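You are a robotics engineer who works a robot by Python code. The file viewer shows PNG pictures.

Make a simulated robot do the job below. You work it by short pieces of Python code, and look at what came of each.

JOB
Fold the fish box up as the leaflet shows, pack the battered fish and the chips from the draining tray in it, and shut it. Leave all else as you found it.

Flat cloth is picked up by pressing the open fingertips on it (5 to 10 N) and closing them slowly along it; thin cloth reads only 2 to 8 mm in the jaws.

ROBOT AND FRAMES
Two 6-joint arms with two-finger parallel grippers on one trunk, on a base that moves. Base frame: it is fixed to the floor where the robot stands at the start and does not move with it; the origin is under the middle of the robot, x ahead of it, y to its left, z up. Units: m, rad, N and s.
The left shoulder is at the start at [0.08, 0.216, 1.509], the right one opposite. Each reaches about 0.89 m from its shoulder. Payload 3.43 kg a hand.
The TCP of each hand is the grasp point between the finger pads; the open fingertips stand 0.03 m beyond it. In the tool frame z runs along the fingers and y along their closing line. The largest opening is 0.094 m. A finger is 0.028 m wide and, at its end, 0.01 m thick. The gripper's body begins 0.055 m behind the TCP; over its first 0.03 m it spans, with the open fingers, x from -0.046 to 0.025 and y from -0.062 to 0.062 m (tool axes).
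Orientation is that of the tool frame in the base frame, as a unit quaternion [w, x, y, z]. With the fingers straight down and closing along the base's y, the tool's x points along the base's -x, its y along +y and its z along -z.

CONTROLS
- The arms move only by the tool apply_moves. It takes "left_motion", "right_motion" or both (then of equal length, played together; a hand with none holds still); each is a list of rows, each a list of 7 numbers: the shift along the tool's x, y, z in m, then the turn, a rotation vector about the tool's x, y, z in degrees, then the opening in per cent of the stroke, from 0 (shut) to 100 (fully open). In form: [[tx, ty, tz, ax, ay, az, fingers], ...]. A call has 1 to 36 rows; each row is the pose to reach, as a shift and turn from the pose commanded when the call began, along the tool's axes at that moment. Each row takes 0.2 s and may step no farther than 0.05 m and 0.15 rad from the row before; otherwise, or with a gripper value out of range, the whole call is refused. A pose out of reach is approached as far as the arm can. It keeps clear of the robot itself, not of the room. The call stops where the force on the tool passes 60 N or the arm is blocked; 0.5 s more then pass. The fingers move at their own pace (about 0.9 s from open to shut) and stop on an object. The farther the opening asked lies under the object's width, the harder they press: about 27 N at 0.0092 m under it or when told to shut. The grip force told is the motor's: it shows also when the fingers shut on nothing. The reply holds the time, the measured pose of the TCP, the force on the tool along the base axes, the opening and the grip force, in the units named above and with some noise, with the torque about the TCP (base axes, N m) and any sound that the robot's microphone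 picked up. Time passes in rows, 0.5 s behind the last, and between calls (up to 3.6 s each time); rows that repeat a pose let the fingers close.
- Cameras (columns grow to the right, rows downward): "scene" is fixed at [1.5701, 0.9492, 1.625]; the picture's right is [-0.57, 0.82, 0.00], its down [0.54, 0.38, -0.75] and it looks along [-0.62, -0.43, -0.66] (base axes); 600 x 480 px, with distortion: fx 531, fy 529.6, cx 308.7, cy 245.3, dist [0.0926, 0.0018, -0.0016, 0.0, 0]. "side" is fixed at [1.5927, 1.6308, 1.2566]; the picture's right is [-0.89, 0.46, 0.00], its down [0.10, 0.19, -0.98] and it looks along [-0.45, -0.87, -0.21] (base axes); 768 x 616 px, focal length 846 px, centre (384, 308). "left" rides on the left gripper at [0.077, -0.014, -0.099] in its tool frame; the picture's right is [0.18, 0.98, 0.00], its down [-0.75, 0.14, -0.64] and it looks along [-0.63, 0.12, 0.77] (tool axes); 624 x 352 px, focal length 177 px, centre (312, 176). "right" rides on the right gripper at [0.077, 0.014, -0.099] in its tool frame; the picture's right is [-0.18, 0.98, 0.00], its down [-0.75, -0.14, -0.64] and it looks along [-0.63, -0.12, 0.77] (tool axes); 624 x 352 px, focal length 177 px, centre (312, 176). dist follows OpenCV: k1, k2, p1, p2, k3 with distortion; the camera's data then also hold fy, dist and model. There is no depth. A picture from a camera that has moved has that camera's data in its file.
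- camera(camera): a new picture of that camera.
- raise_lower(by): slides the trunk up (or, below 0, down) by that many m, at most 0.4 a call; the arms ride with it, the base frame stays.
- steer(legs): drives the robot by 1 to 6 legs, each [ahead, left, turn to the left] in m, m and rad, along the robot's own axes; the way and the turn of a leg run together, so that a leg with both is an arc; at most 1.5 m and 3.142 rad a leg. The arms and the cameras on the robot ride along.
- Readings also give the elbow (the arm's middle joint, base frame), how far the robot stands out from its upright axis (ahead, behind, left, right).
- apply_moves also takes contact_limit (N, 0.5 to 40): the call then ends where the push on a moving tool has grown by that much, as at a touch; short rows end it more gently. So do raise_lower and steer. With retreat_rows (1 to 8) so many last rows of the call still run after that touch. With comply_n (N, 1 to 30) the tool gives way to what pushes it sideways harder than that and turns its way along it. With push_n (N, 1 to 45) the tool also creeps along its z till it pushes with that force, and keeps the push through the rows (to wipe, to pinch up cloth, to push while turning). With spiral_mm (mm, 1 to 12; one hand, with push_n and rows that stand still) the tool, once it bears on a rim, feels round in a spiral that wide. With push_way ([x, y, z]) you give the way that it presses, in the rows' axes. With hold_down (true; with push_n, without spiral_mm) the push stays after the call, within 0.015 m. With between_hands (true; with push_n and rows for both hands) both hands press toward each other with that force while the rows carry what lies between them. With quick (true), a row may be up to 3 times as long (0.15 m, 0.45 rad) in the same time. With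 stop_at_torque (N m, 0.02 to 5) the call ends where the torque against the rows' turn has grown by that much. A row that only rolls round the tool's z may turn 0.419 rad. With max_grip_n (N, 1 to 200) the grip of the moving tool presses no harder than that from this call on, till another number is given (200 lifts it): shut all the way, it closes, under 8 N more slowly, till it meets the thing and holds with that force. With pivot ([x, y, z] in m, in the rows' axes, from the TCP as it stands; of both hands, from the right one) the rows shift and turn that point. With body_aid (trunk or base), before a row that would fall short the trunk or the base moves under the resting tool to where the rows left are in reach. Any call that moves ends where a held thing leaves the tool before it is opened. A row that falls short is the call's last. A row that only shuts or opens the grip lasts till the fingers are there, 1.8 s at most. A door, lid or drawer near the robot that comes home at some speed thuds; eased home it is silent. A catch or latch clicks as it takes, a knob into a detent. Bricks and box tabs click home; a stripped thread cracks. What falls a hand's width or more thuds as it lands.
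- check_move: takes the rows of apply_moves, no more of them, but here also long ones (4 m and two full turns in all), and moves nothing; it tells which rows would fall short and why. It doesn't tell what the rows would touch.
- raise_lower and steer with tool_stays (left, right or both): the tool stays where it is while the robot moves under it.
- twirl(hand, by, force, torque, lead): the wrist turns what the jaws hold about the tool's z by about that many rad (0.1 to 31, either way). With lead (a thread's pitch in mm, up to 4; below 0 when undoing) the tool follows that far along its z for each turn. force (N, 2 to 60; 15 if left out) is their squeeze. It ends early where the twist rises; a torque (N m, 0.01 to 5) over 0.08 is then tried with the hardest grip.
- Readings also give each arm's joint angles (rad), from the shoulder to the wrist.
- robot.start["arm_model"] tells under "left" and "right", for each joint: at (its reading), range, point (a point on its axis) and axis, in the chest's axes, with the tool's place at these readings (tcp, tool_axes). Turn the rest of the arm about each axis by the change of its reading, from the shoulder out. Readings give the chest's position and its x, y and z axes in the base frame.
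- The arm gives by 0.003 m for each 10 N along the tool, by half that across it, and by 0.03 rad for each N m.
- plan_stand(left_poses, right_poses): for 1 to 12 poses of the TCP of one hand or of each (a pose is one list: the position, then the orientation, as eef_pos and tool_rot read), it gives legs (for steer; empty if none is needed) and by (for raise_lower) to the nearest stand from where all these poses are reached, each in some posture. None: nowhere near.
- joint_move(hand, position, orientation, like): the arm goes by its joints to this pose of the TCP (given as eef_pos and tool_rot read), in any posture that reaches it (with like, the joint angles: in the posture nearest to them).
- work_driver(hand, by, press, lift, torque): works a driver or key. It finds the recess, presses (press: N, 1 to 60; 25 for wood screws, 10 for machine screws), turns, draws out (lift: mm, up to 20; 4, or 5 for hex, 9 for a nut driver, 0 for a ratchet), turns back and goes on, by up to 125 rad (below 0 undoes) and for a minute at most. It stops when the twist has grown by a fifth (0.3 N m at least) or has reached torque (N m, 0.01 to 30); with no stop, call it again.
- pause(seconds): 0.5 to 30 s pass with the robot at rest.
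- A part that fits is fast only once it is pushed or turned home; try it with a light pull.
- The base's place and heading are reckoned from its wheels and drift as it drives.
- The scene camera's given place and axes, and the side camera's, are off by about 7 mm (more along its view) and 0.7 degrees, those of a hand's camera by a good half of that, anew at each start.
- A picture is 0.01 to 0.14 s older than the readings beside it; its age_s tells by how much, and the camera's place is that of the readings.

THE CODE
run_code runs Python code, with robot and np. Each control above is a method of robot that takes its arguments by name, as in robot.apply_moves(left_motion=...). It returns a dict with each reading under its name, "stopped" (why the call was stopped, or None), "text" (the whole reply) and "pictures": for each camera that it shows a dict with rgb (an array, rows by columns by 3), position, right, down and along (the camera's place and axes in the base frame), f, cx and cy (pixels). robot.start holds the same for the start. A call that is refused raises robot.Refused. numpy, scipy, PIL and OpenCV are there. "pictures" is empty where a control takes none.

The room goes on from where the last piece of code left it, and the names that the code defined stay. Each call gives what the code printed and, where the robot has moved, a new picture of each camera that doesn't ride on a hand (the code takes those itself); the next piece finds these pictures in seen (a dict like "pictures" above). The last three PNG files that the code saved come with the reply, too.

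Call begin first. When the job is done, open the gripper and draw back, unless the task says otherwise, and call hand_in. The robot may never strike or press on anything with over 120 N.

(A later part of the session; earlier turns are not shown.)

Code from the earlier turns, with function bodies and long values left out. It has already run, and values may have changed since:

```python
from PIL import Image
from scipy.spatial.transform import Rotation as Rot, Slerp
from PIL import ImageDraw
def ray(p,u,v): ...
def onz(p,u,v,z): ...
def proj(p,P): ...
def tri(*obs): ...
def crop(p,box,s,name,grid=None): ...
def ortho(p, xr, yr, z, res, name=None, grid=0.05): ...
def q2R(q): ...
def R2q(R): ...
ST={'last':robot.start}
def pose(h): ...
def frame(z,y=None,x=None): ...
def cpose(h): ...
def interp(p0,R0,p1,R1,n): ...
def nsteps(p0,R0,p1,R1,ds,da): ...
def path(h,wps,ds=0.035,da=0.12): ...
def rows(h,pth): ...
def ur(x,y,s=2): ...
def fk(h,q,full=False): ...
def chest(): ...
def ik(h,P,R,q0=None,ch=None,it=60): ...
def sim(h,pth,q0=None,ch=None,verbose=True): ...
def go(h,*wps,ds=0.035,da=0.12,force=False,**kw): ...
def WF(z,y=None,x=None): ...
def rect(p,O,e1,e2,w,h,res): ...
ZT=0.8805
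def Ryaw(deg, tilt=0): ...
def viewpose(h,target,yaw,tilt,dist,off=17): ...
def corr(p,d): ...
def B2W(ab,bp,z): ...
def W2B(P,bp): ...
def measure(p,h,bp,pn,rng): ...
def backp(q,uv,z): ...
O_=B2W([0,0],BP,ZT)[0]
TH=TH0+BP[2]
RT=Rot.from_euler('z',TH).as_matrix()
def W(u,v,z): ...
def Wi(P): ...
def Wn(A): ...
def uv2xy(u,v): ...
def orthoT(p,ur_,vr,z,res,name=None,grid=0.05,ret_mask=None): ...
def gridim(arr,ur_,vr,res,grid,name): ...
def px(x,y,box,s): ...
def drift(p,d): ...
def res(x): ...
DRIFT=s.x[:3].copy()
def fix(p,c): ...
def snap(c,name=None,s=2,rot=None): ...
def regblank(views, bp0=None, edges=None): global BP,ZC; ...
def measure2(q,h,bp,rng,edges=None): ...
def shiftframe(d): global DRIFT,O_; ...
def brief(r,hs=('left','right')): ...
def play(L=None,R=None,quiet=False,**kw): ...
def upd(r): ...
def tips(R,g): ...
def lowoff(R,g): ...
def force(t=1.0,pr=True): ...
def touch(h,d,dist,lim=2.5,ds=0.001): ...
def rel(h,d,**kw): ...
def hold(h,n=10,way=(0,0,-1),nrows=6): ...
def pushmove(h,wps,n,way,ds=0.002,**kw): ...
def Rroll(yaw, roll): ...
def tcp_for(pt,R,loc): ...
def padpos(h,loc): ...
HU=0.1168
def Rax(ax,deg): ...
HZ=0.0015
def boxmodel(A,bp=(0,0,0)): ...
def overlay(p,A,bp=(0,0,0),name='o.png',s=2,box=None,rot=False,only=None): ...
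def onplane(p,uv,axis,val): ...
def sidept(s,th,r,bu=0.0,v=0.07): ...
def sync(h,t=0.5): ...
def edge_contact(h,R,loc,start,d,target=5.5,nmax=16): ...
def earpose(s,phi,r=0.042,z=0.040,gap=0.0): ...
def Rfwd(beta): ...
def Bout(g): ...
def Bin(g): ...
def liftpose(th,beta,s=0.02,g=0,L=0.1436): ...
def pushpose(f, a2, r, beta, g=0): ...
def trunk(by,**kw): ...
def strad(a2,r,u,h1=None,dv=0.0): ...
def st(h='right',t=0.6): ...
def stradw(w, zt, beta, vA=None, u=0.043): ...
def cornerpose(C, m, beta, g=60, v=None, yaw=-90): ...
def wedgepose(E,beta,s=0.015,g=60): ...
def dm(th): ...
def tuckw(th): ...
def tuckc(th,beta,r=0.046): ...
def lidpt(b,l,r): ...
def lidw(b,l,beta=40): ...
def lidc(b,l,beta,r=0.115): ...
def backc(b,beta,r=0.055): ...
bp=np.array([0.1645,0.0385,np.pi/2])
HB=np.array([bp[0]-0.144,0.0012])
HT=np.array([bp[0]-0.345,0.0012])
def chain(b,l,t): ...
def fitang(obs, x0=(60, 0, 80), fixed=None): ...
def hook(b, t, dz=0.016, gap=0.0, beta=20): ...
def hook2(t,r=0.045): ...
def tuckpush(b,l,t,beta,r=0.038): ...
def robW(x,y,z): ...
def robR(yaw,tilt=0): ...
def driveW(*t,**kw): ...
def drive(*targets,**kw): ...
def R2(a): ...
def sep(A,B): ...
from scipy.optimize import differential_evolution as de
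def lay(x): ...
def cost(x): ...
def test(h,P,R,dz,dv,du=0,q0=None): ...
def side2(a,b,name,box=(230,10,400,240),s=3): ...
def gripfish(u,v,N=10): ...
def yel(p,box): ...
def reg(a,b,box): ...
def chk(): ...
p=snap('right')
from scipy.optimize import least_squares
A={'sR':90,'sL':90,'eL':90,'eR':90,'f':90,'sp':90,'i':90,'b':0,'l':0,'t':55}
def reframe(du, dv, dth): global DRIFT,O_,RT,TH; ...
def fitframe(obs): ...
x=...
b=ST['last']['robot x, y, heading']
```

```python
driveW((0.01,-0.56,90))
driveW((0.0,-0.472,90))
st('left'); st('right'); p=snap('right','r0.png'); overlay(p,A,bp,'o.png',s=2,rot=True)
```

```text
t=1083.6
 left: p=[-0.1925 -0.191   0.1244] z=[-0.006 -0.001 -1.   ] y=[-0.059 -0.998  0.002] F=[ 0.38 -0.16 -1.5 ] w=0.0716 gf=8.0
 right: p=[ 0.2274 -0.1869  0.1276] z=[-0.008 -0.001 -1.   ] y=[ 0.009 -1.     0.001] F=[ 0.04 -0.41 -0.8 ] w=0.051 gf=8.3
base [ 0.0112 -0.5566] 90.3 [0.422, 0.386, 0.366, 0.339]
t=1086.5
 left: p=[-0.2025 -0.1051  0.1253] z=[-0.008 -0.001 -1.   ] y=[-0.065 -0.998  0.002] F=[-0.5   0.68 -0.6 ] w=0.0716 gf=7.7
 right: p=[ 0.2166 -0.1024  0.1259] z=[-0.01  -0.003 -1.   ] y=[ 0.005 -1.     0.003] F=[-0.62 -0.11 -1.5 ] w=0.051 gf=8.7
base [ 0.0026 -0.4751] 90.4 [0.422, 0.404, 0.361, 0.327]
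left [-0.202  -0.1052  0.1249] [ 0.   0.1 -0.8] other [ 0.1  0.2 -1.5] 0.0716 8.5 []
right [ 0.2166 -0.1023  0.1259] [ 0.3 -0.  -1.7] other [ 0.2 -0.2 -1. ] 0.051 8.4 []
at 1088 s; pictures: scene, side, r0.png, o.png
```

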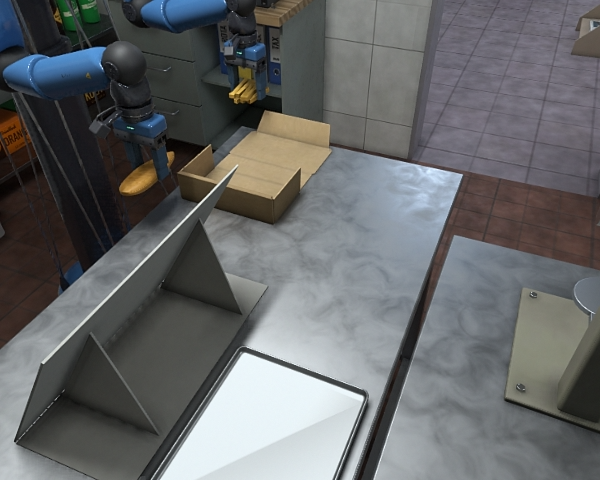

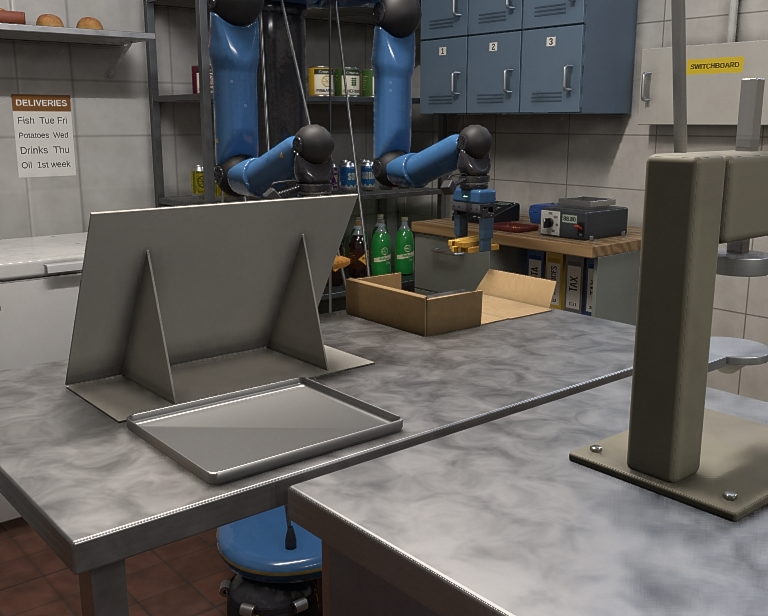

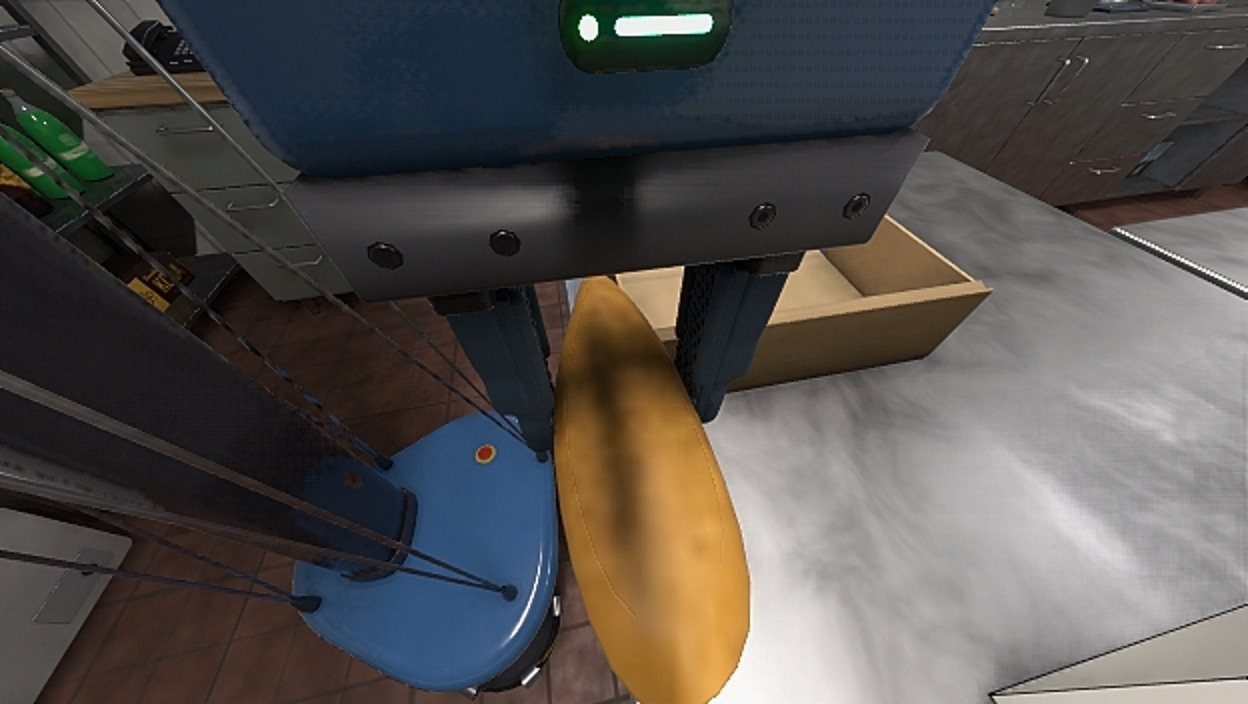

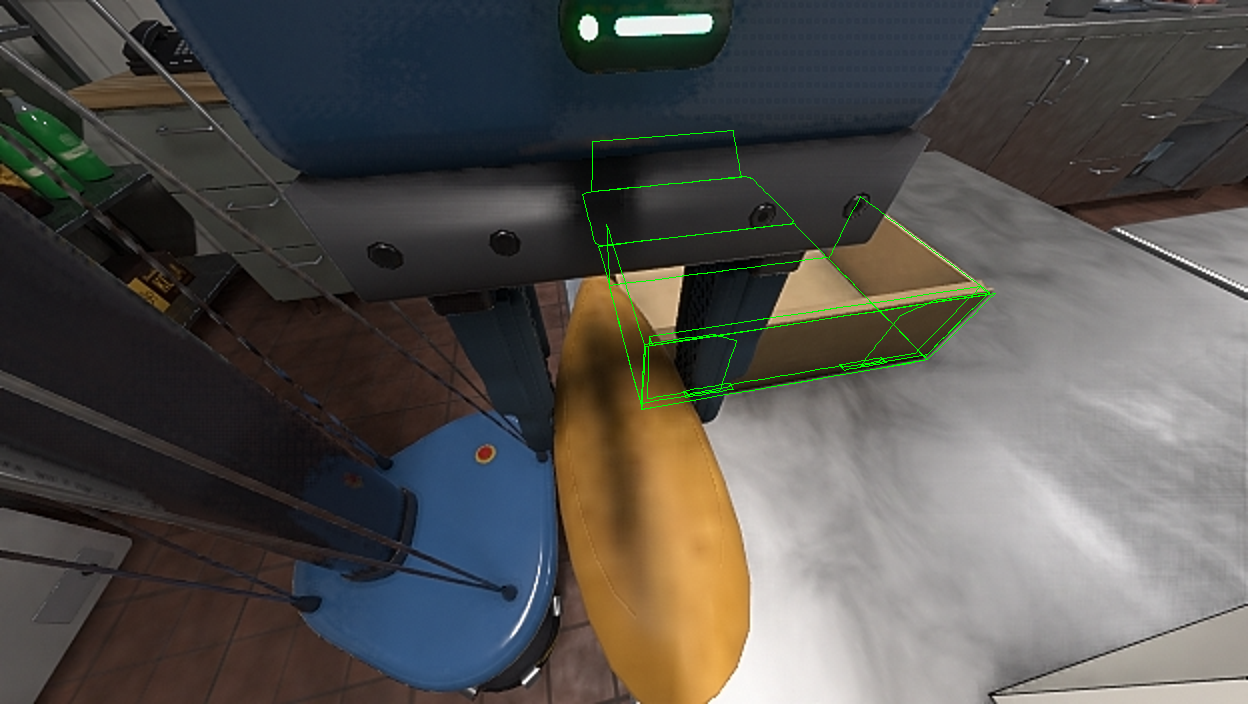

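```python
go('right',(W(0.20,0.0,0.135),Ryaw(60),0),(W(0.10,0.0,0.135),Ryaw(0),0),ds=0.015,da=0.08,quiet=True)
st('right'); pr=snap('right'); overlay(pr,A,bp,'o.png',s=2,rot=True)
P=Wi(pose('right')[0]); print(P)
orthoT(pr,(0.04,0.16),(-0.10,0.10),P[2]-0.022,0.0003,'o0.png',0.02)
go('left',(W(-0.12,0.03,0.135),Ryaw(0),0),ds=0.015,da=0.08,quiet=True)
st('left'); pl=snap('left'); PL=Wi(pose('left')[0])
a=orthoT(pl,(-0.18,-0.06),(-0.04,0.10),PL[2]-0.021,0.0003,'t1.png',0.02); b=orthoT(pl,(-0.18,-0.06),(-0.04,0.10),PL[2]-0.010,0.0003,'t2.png',0.02)
a=Image.open('t1.png');b=Image.open('t2.png'); im=Image.new('RGB',(a.width*2,a.height)); im.paste(a,(0,0)); im.paste(b,(a.width,0)); im.save('o1.png')
import os; os.remove('t1.png'); os.remove('t2.png')
```

```text
right [0.1023 0.0005 0.1353] [-0.1 -0.3 -1.6] other [ 0.2  0.  -1. ] 0.051 8.0 []
[0.1023 0.0005 0.1353]
left [-0.1198  0.0298  0.1336] [ 0.3  0.  -0.9] other [ 0.1  0.2 -1.4] 0.0716 8.4 []
at 1099 s; pictures: scene, side, o.png, o0.png, o1.png
```

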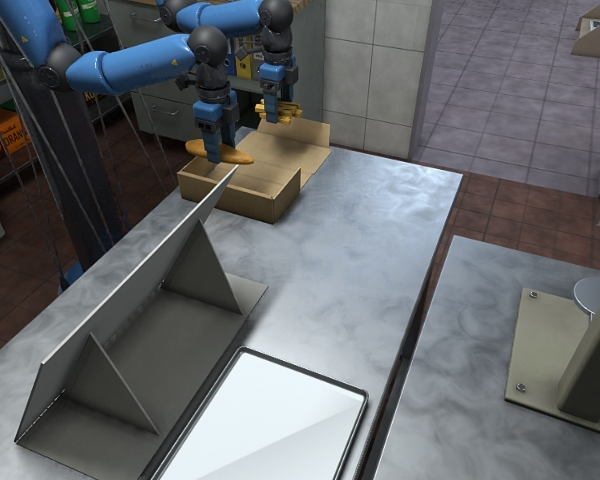

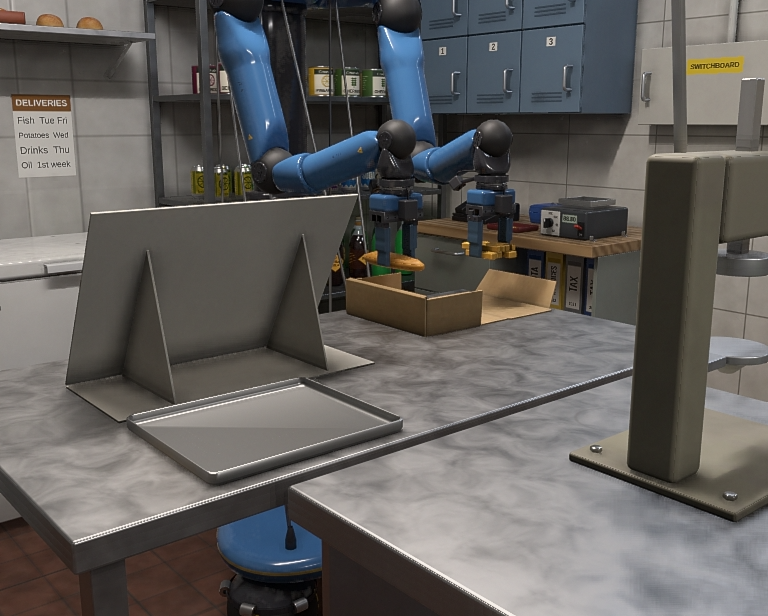

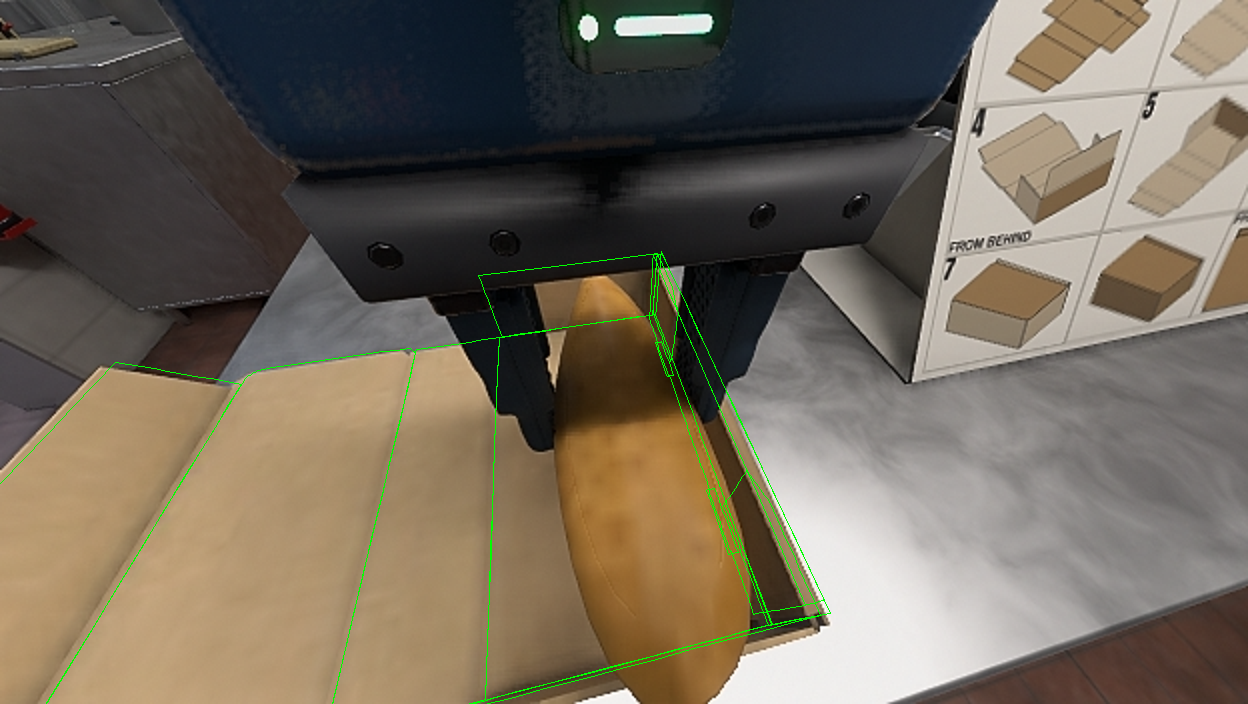

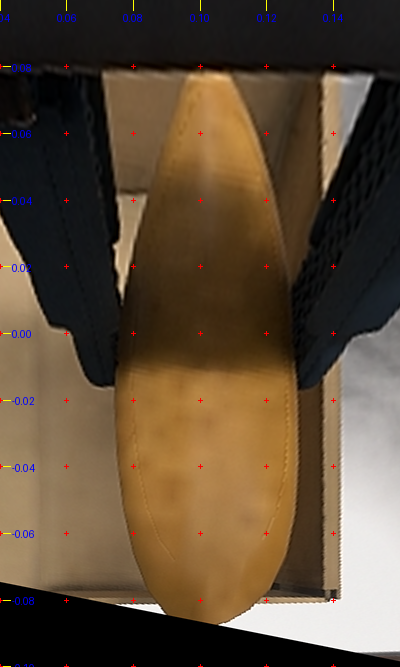

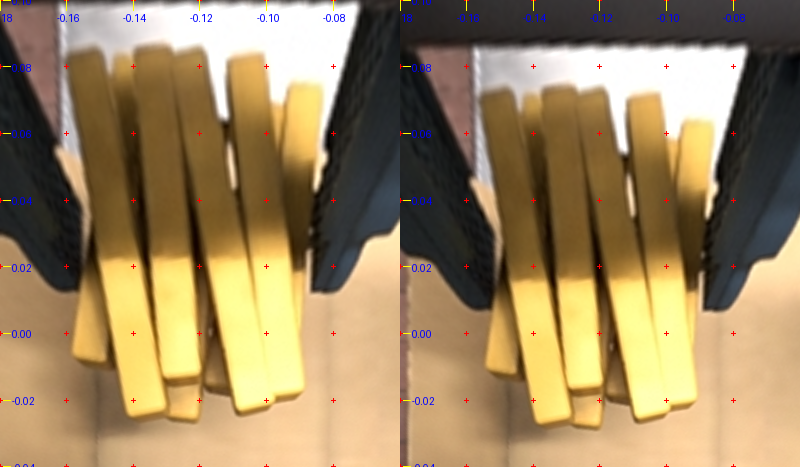

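```python
def two(f1,f2,name,vert=False):
    a=f1 if isinstance(f1,Image.Image) else Image.fromarray(f1); b=f2 if isinstance(f2,Image.Image) else Image.fromarray(f2)
    im=Image.new('RGB',(max(a.width,b.width),a.height+b.height) if vert else (a.width+b.width,max(a.height,b.height))); im.paste(a,(0,0)); im.paste(b,(0,a.height) if vert else (a.width,0)); im.save(name)
orthoT(pr,(-0.2,0.18),(-0.10,0.18),0.0023,0.0003,'o0.png',0.02)
orthoT(pr,(0.0,0.18),(-0.10,0.18),0.069,0.0003,'o1.png',0.02)
orthoT(pl,(-0.2,0.18),(-0.10,0.18),0.0023,0.0003,'o2.png',0.02)
```

```text
at 1099 s; pictures: o0.png, o1.png, o2.png
```

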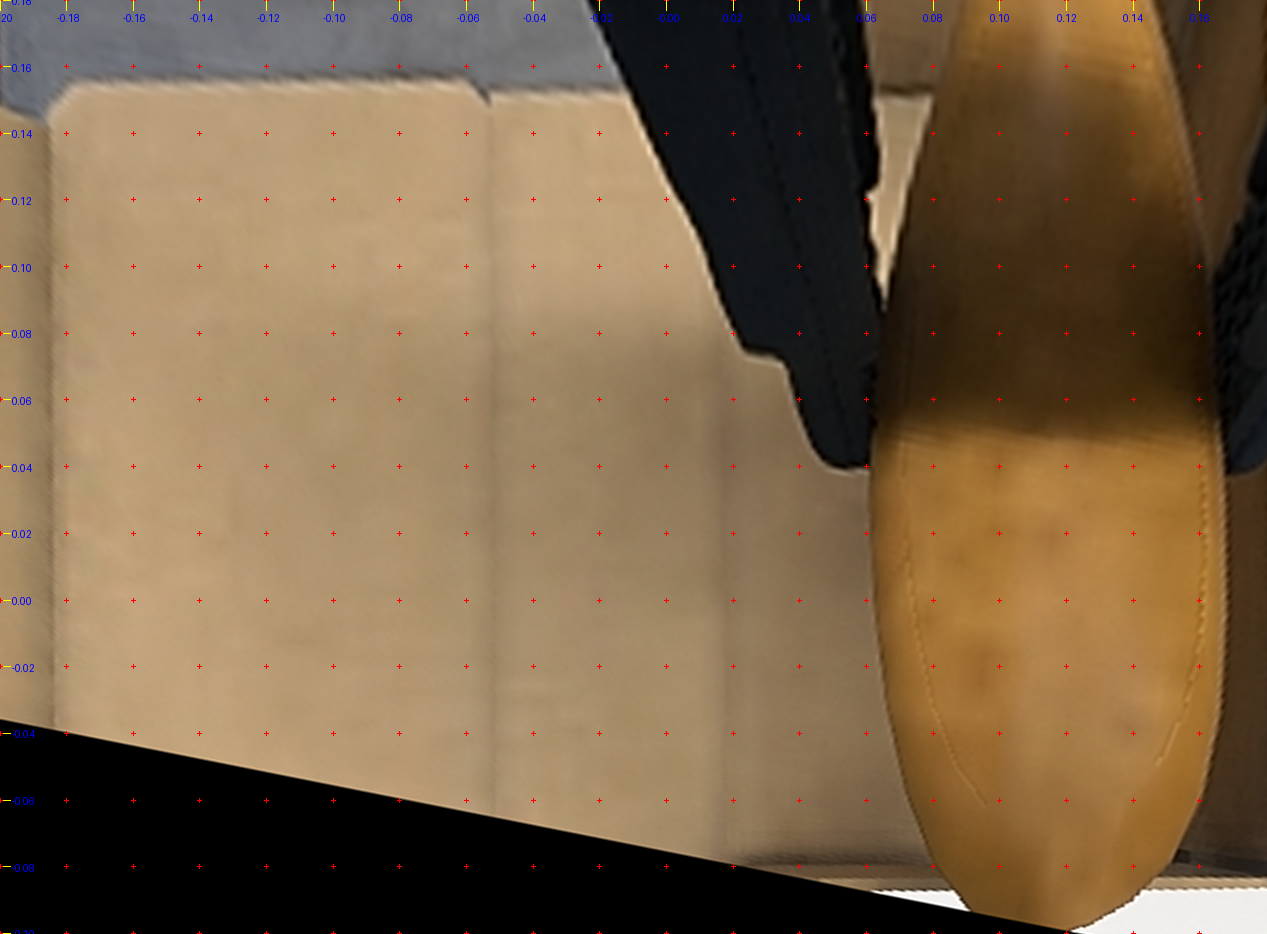

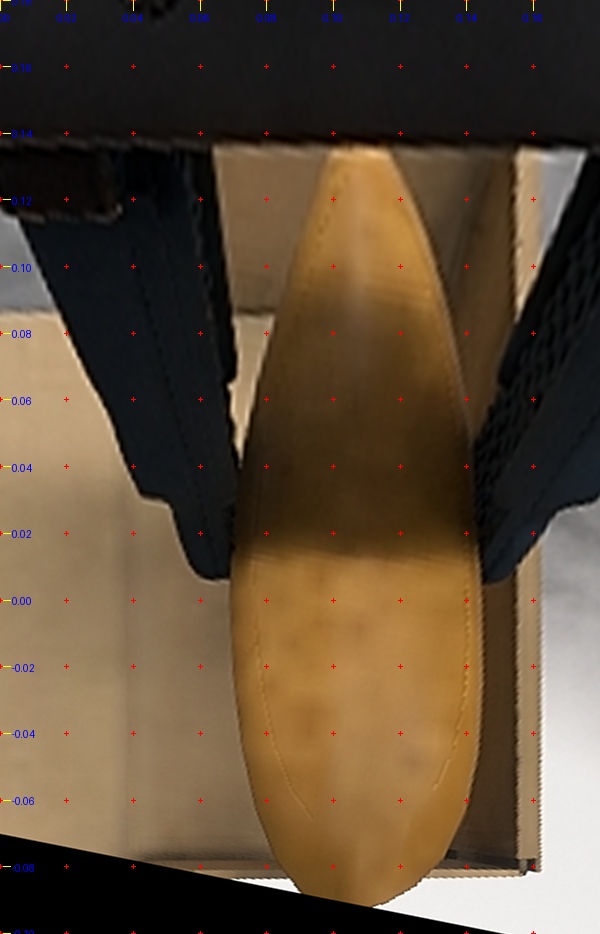

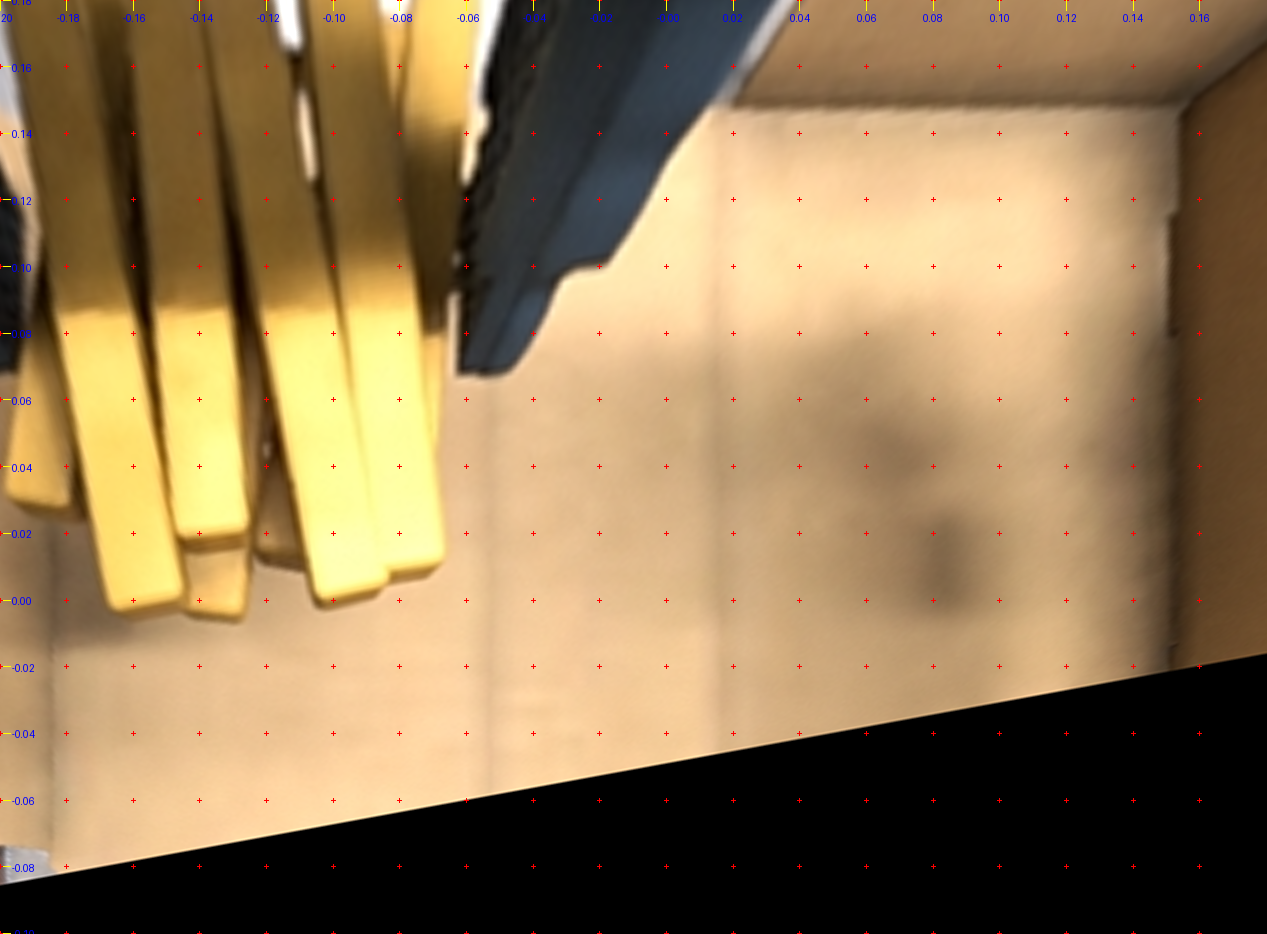

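```python
reframe(-0.003,-0.0035,np.radians(0.2))
fishT=np.array([(0.102,0.084),(0.110,0.076),(0.116,0.06),(0.122,0.04),(0.127,0.02),(0.129,-0.02),(0.129,-0.04),(0.1255,-0.06),(0.120,-0.075),(0.108,-0.087),(0.096,-0.087),(0.085,-0.075),(0.079,-0.06),(0.0755,-0.04),(0.0745,-0.02),(0.0755,0),(0.078,0.02),(0.083,0.04),(0.090,0.06),(0.096,0.076)])-[0.1023,0.0005]
chipT=np.array([(-0.159,-0.008),(-0.139,-0.027),(-0.120,-0.027),(-0.091,-0.021),(-0.083,0.075),(-0.137,0.084),(-0.146,0.084),(-0.156,0.073)])-[-0.1198,0.0298]
def fing(w,t): return [np.array([(s*w/2,-0.014),(s*(w/2+t),-0.014),(s*(w/2+t),0.014),(s*w/2,0.014)]) for s in(-1,1)]
def T2(P,x): return P@R2(x[2]).T+x[:2]
def parts(x):
    F=T2(fishT,x[:3]); C=T2(chipT,x[3:]); ff=[T2(f,x[:3]) for f in fing(0.062,0.018)]; cf=[T2(f,x[3:]) for f in fing(0.080,0.018)]; ct=[T2(f,x[3:]) for f in fing(0.080,0.010)]
    return F,C,ff,cf,ct
def cost(x):
    F,C,ff,cf,ct=parts(x); Aa=np.vstack([F,C]); G=np.vstack(ff+cf)
    return -min(sep(F,C),Aa[:,0].min()-0.024,0.148-Aa[:,0].max(),Aa[:,1].min()+0.0765,0.1535-Aa[:,1].max(),0.156-G[:,0].max(),G[:,1].min()+0.0765,0.1535-G[:,1].max(),min(sep(F,c) for c in ct)+0.002)
sols=[]
for nm,b in (('B',[(0.085,0.13),(-0.02,0.04),(-45,10),(0.05,0.095),(0.07,0.13),(-70,30)]),('A',[(0.045,0.095),(-0.02,0.04),(-10,45),(0.08,0.12),(0.07,0.13),(-30,70)]),('C',[(0.045,0.13),(-0.02,0.04),(-50,50),(0.07,0.1),(0.07,0.13),(60,120)])):
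    r=de(cost,b,seed=1,maxiter=45,popsize=9,tol=1e-4,polish=False); print(nm,r.x.round(4),-r.fun); sols.append(r.x)
im=Image.new('RGB',(1350,700),'white'); d=ImageDraw.Draw(im)
for k,x in enumerate(sols):
    f=lambda P:[(k*450+30+u*2500,650-(v+0.08)*2500) for u,v in P]
    F,C,ff,cf,ct=parts(x); d.polygon(f(F),outline='red'); d.polygon(f(C),outline='blue'); d.polygon(f([(0.022,-0.0765),(0.156,-0.0765),(0.156,0.1535),(0.022,0.1535)]),outline='black')
    for g in ff+cf+ct: d.polygon(f(g),outline='green')
im.save('lay.png')
```

```text
B [  0.0898  -0.0014 -39.7927   0.0854   0.0945 -52.858 ] 0.004007008769657212
A [ 0.0817 -0.001  39.6937  0.0924  0.0987  9.4244] 0.004099877075742997
C [  0.0897  -0.0021 -40.0039   0.0852   0.0923 119.9758] 0.003692003913554648
at 1099 s; pictures: lay.png
```

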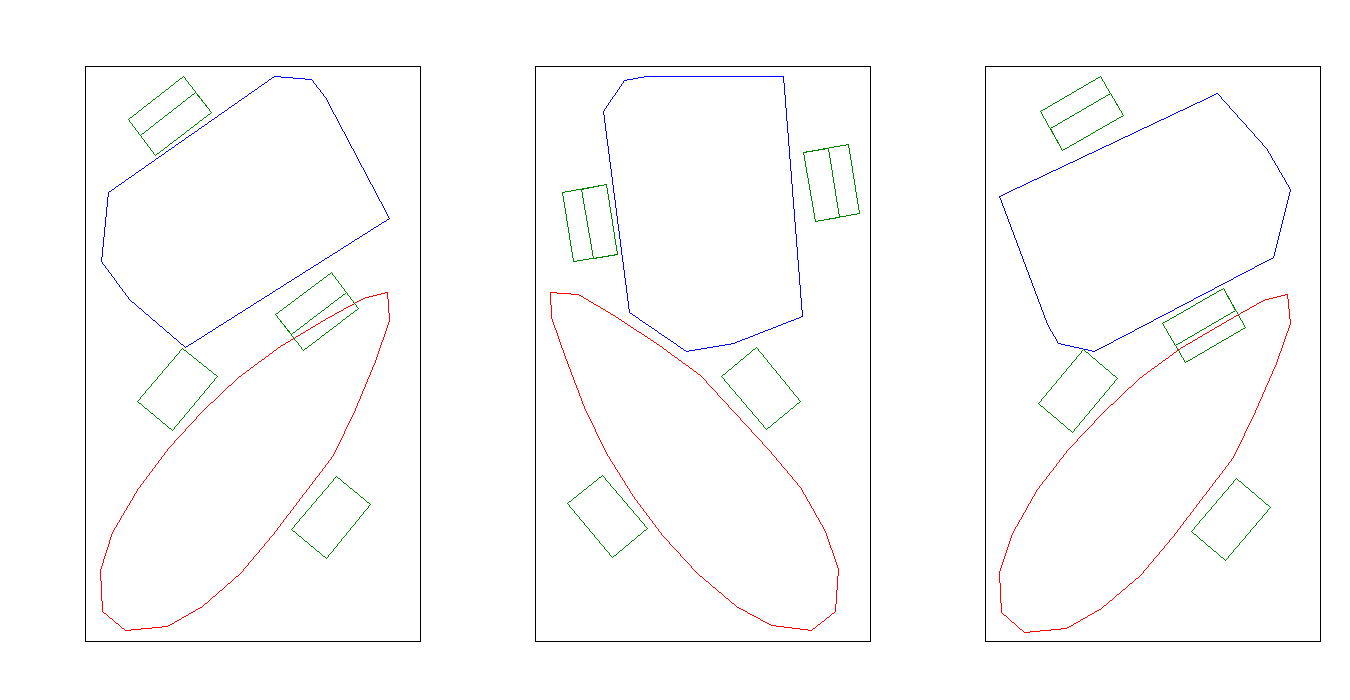

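```python
X=sols[1]; Rf2=Ryaw(X[2]); tf=np.array([0.0817,-0.0003])
go('left',(W(-0.13,0.05,0.135),Ryaw(0),0),quiet=True)
go('right',(W(*tf,0.125),Rf2,0),ds=0.01,da=0.06,quiet=True); st('right')
pr=snap('right'); overlay(pr,A,bp,'o.png',s=2,rot=True)
r=go('right',(W(*tf,0.050),Rf2,0),ds=0.004,contact_limit=2.5,quiet=True); print(r['stopped']); st('right')
pr=snap('right','r0.png'); pl=snap('left','l0.png')
```

```text
right [0.0825 0.0005 0.1248] [ 0.1  0.2 -1.2] other [ 0.   0.  -0.7] 0.051 8.5 []
None
right [ 0.0826 -0.0003  0.0509] [-0.1 -0.3 -1.6] other [ 0.1  0.  -1. ] 0.051 8.1 []
at 1108 s; pictures: scene, side, o.png, r0.png, l0.png
```

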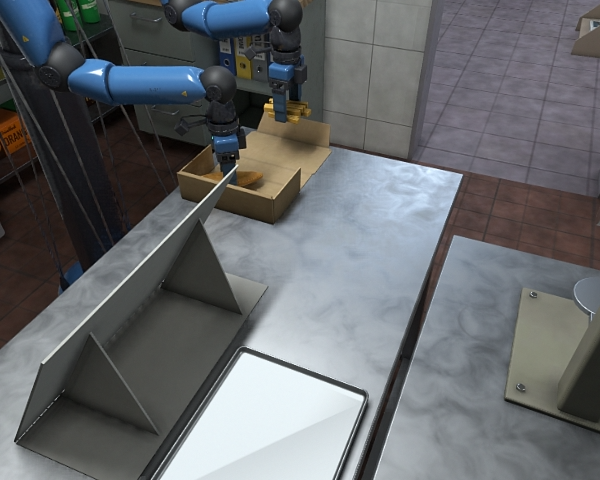

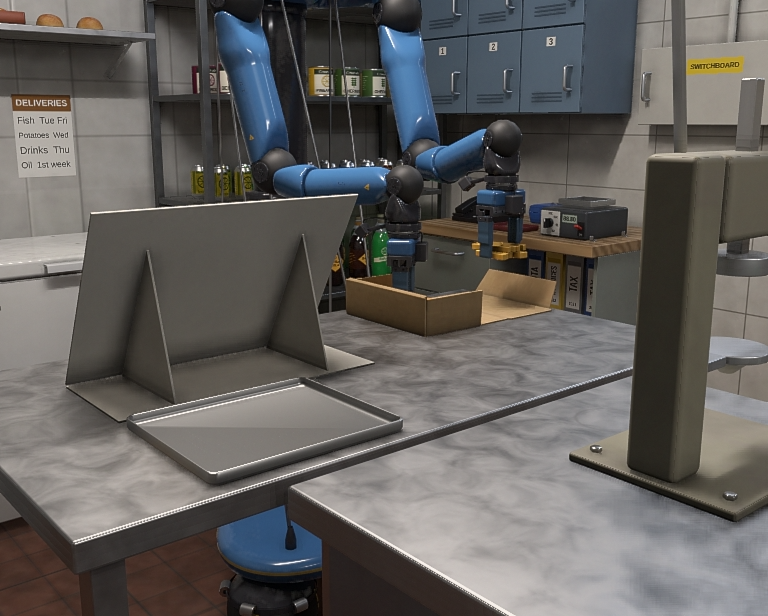

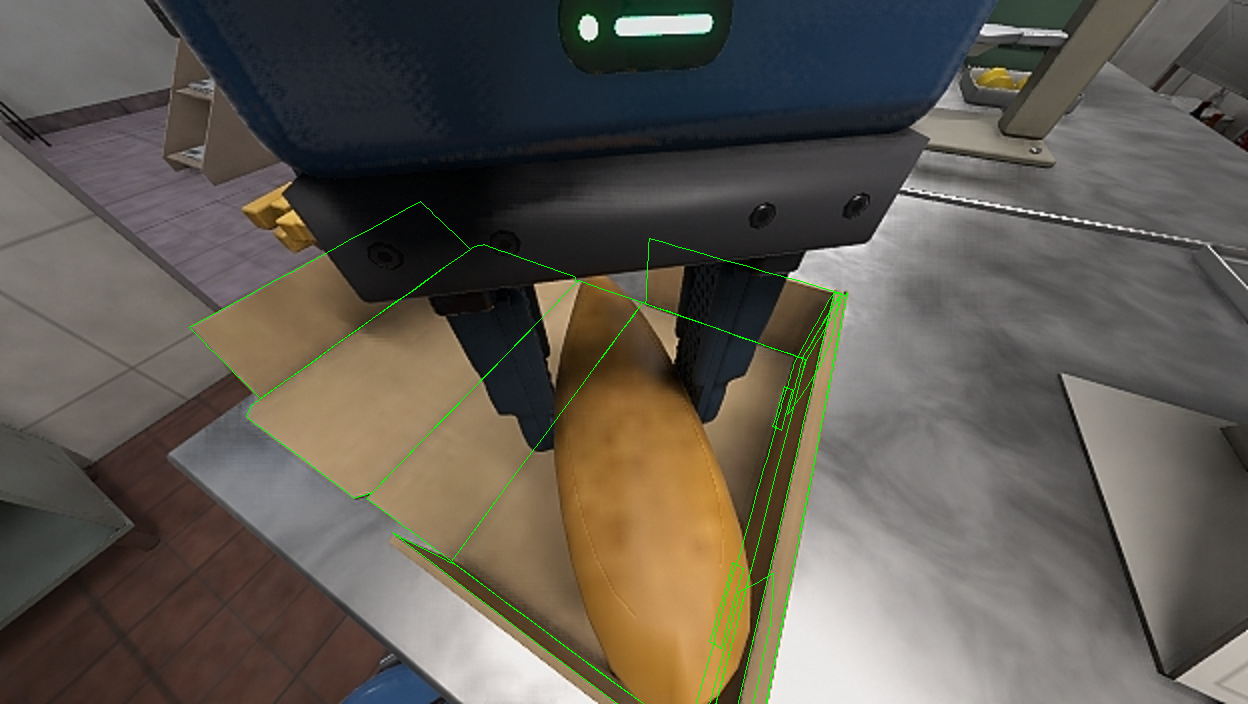

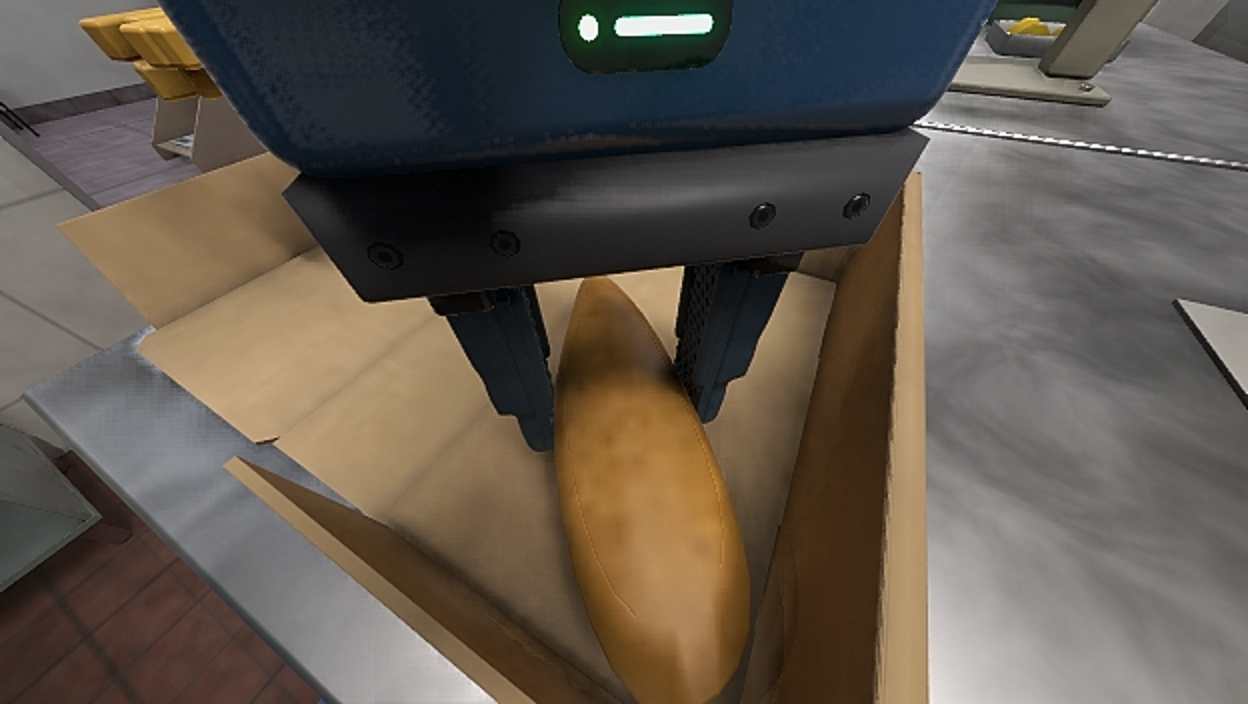

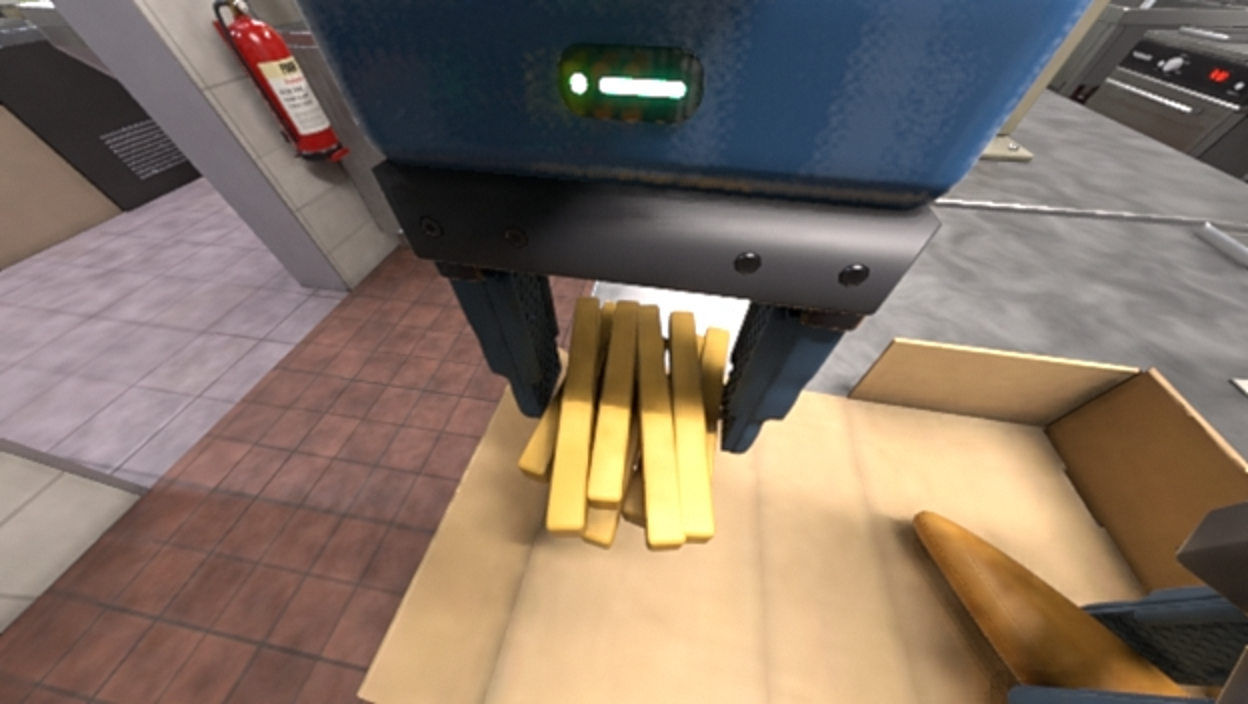

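```python
for z in(0.024,0.028,0.032): print(Wi(onz(pl,*ur(915,517),ZT+z)))
r=go('right',(W(*tf,0.034),Rf2,0),ds=0.001,contact_limit=2.2,quiet=True); print(r['stopped']); st('right')
p0=cpose('right')[0]
go('right',*[(p0,Rf2,68)]*5,quiet=True); st('right')
go('right',(W(*tf,0.06),Rf2,68),ds=0.005,quiet=True)
go('right',(W(*tf,0.135),Rf2,68),(W(0.085,0.02,0.14),Ryaw(0),100),ds=0.02,quiet=True); st('right')
pr=snap('right','r0.png'); orthoT(pr,(0.0,0.18),(-0.09,0.17),0.014,0.0003,'o0.png',0.02)
```

```text
[0.0313 0.0598 0.024 ]
[0.0284 0.0581 0.028 ]
[0.0255 0.0565 0.032 ]
stopped in row 16 (right hand): the force on the tool changed by as much as was asked; the commanded pose now lies on the row's line, as far along as the tool got
right [ 0.082  -0.0011  0.0357] [-0.3  0.1 -1.3] other [-0.1  0.2 -0.7] 0.051 8.6 []
right [ 0.0832 -0.0008  0.0368] [ 0.4  0.1 -0. ] other [-0.3 -0.2 -0.8] 0.0645 0.1 []
right [0.0867 0.0211 0.1401] [-0.1  0.2  0.1] other [ 0.   0.1 -1. ] 0.094 0.0 []
at 1119 s; pictures: scene, side, r0.png, o0.png
```

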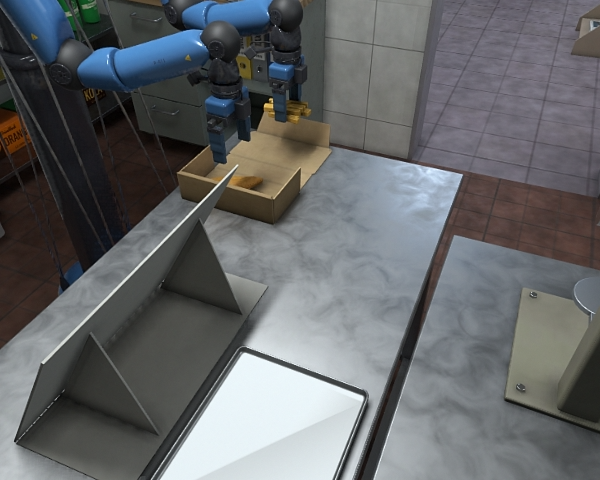

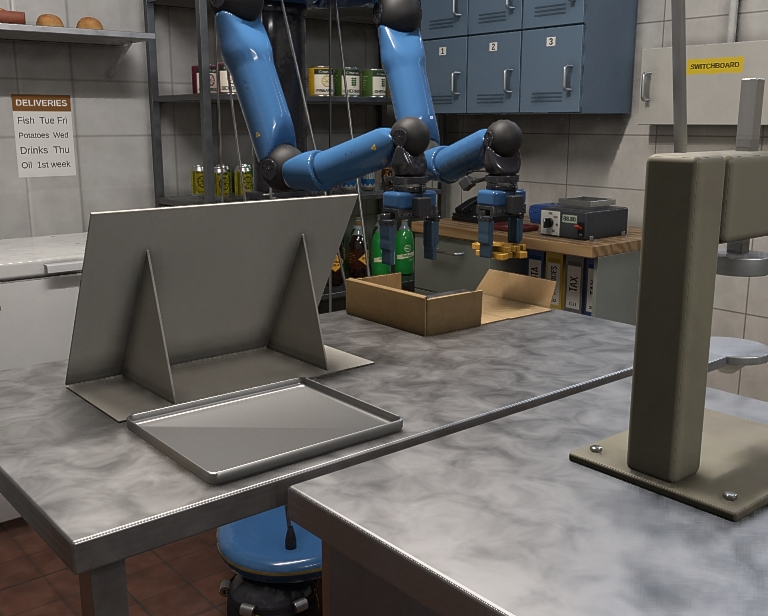

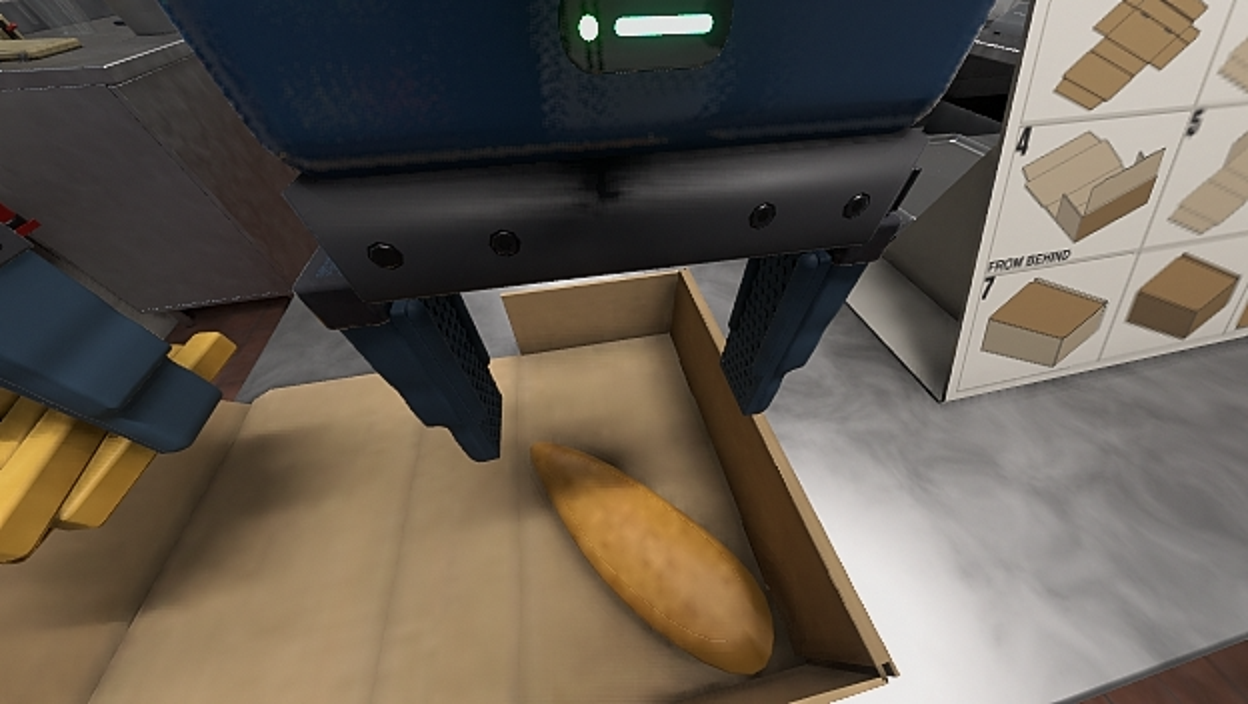

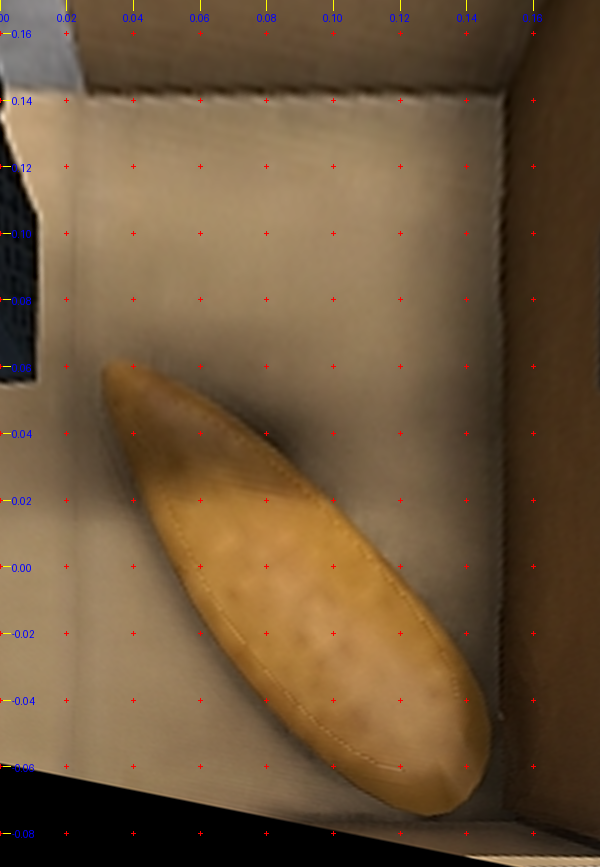

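```python
go('right',(W(0.245,-0.07,0.14),Ryaw(60),100),ds=0.02,quiet=True)
Rc2=Ryaw(9.4); tc=np.array([0.0924,0.0990])
go('left',(W(*tc,0.13),Rc2,0),ds=0.012,da=0.06,quiet=True); st('left')
pl=snap('left'); overlay(pl,A,bp,'o.png',s=2,rot=True)
r=go('left',(W(*tc,0.062),Rc2,0),ds=0.004,contact_limit=2.0,quiet=True); print(r['stopped']); st('left')
pl=snap('left','l0.png'); pr=snap('right','r0.png')
```

```text
left [0.09   0.1001 0.13  ] [-0.2  0.2 -0.7] other [-0.2  0.3 -0.1] 0.0715 7.8 []
None
left [0.0907 0.0999 0.0618] [-0.1 -0.1 -0.9] other [-0.1 -0.3 -0. ] 0.0715 8.1 []
at 1131 s; pictures: scene, side, o.png, l0.png, r0.png
```

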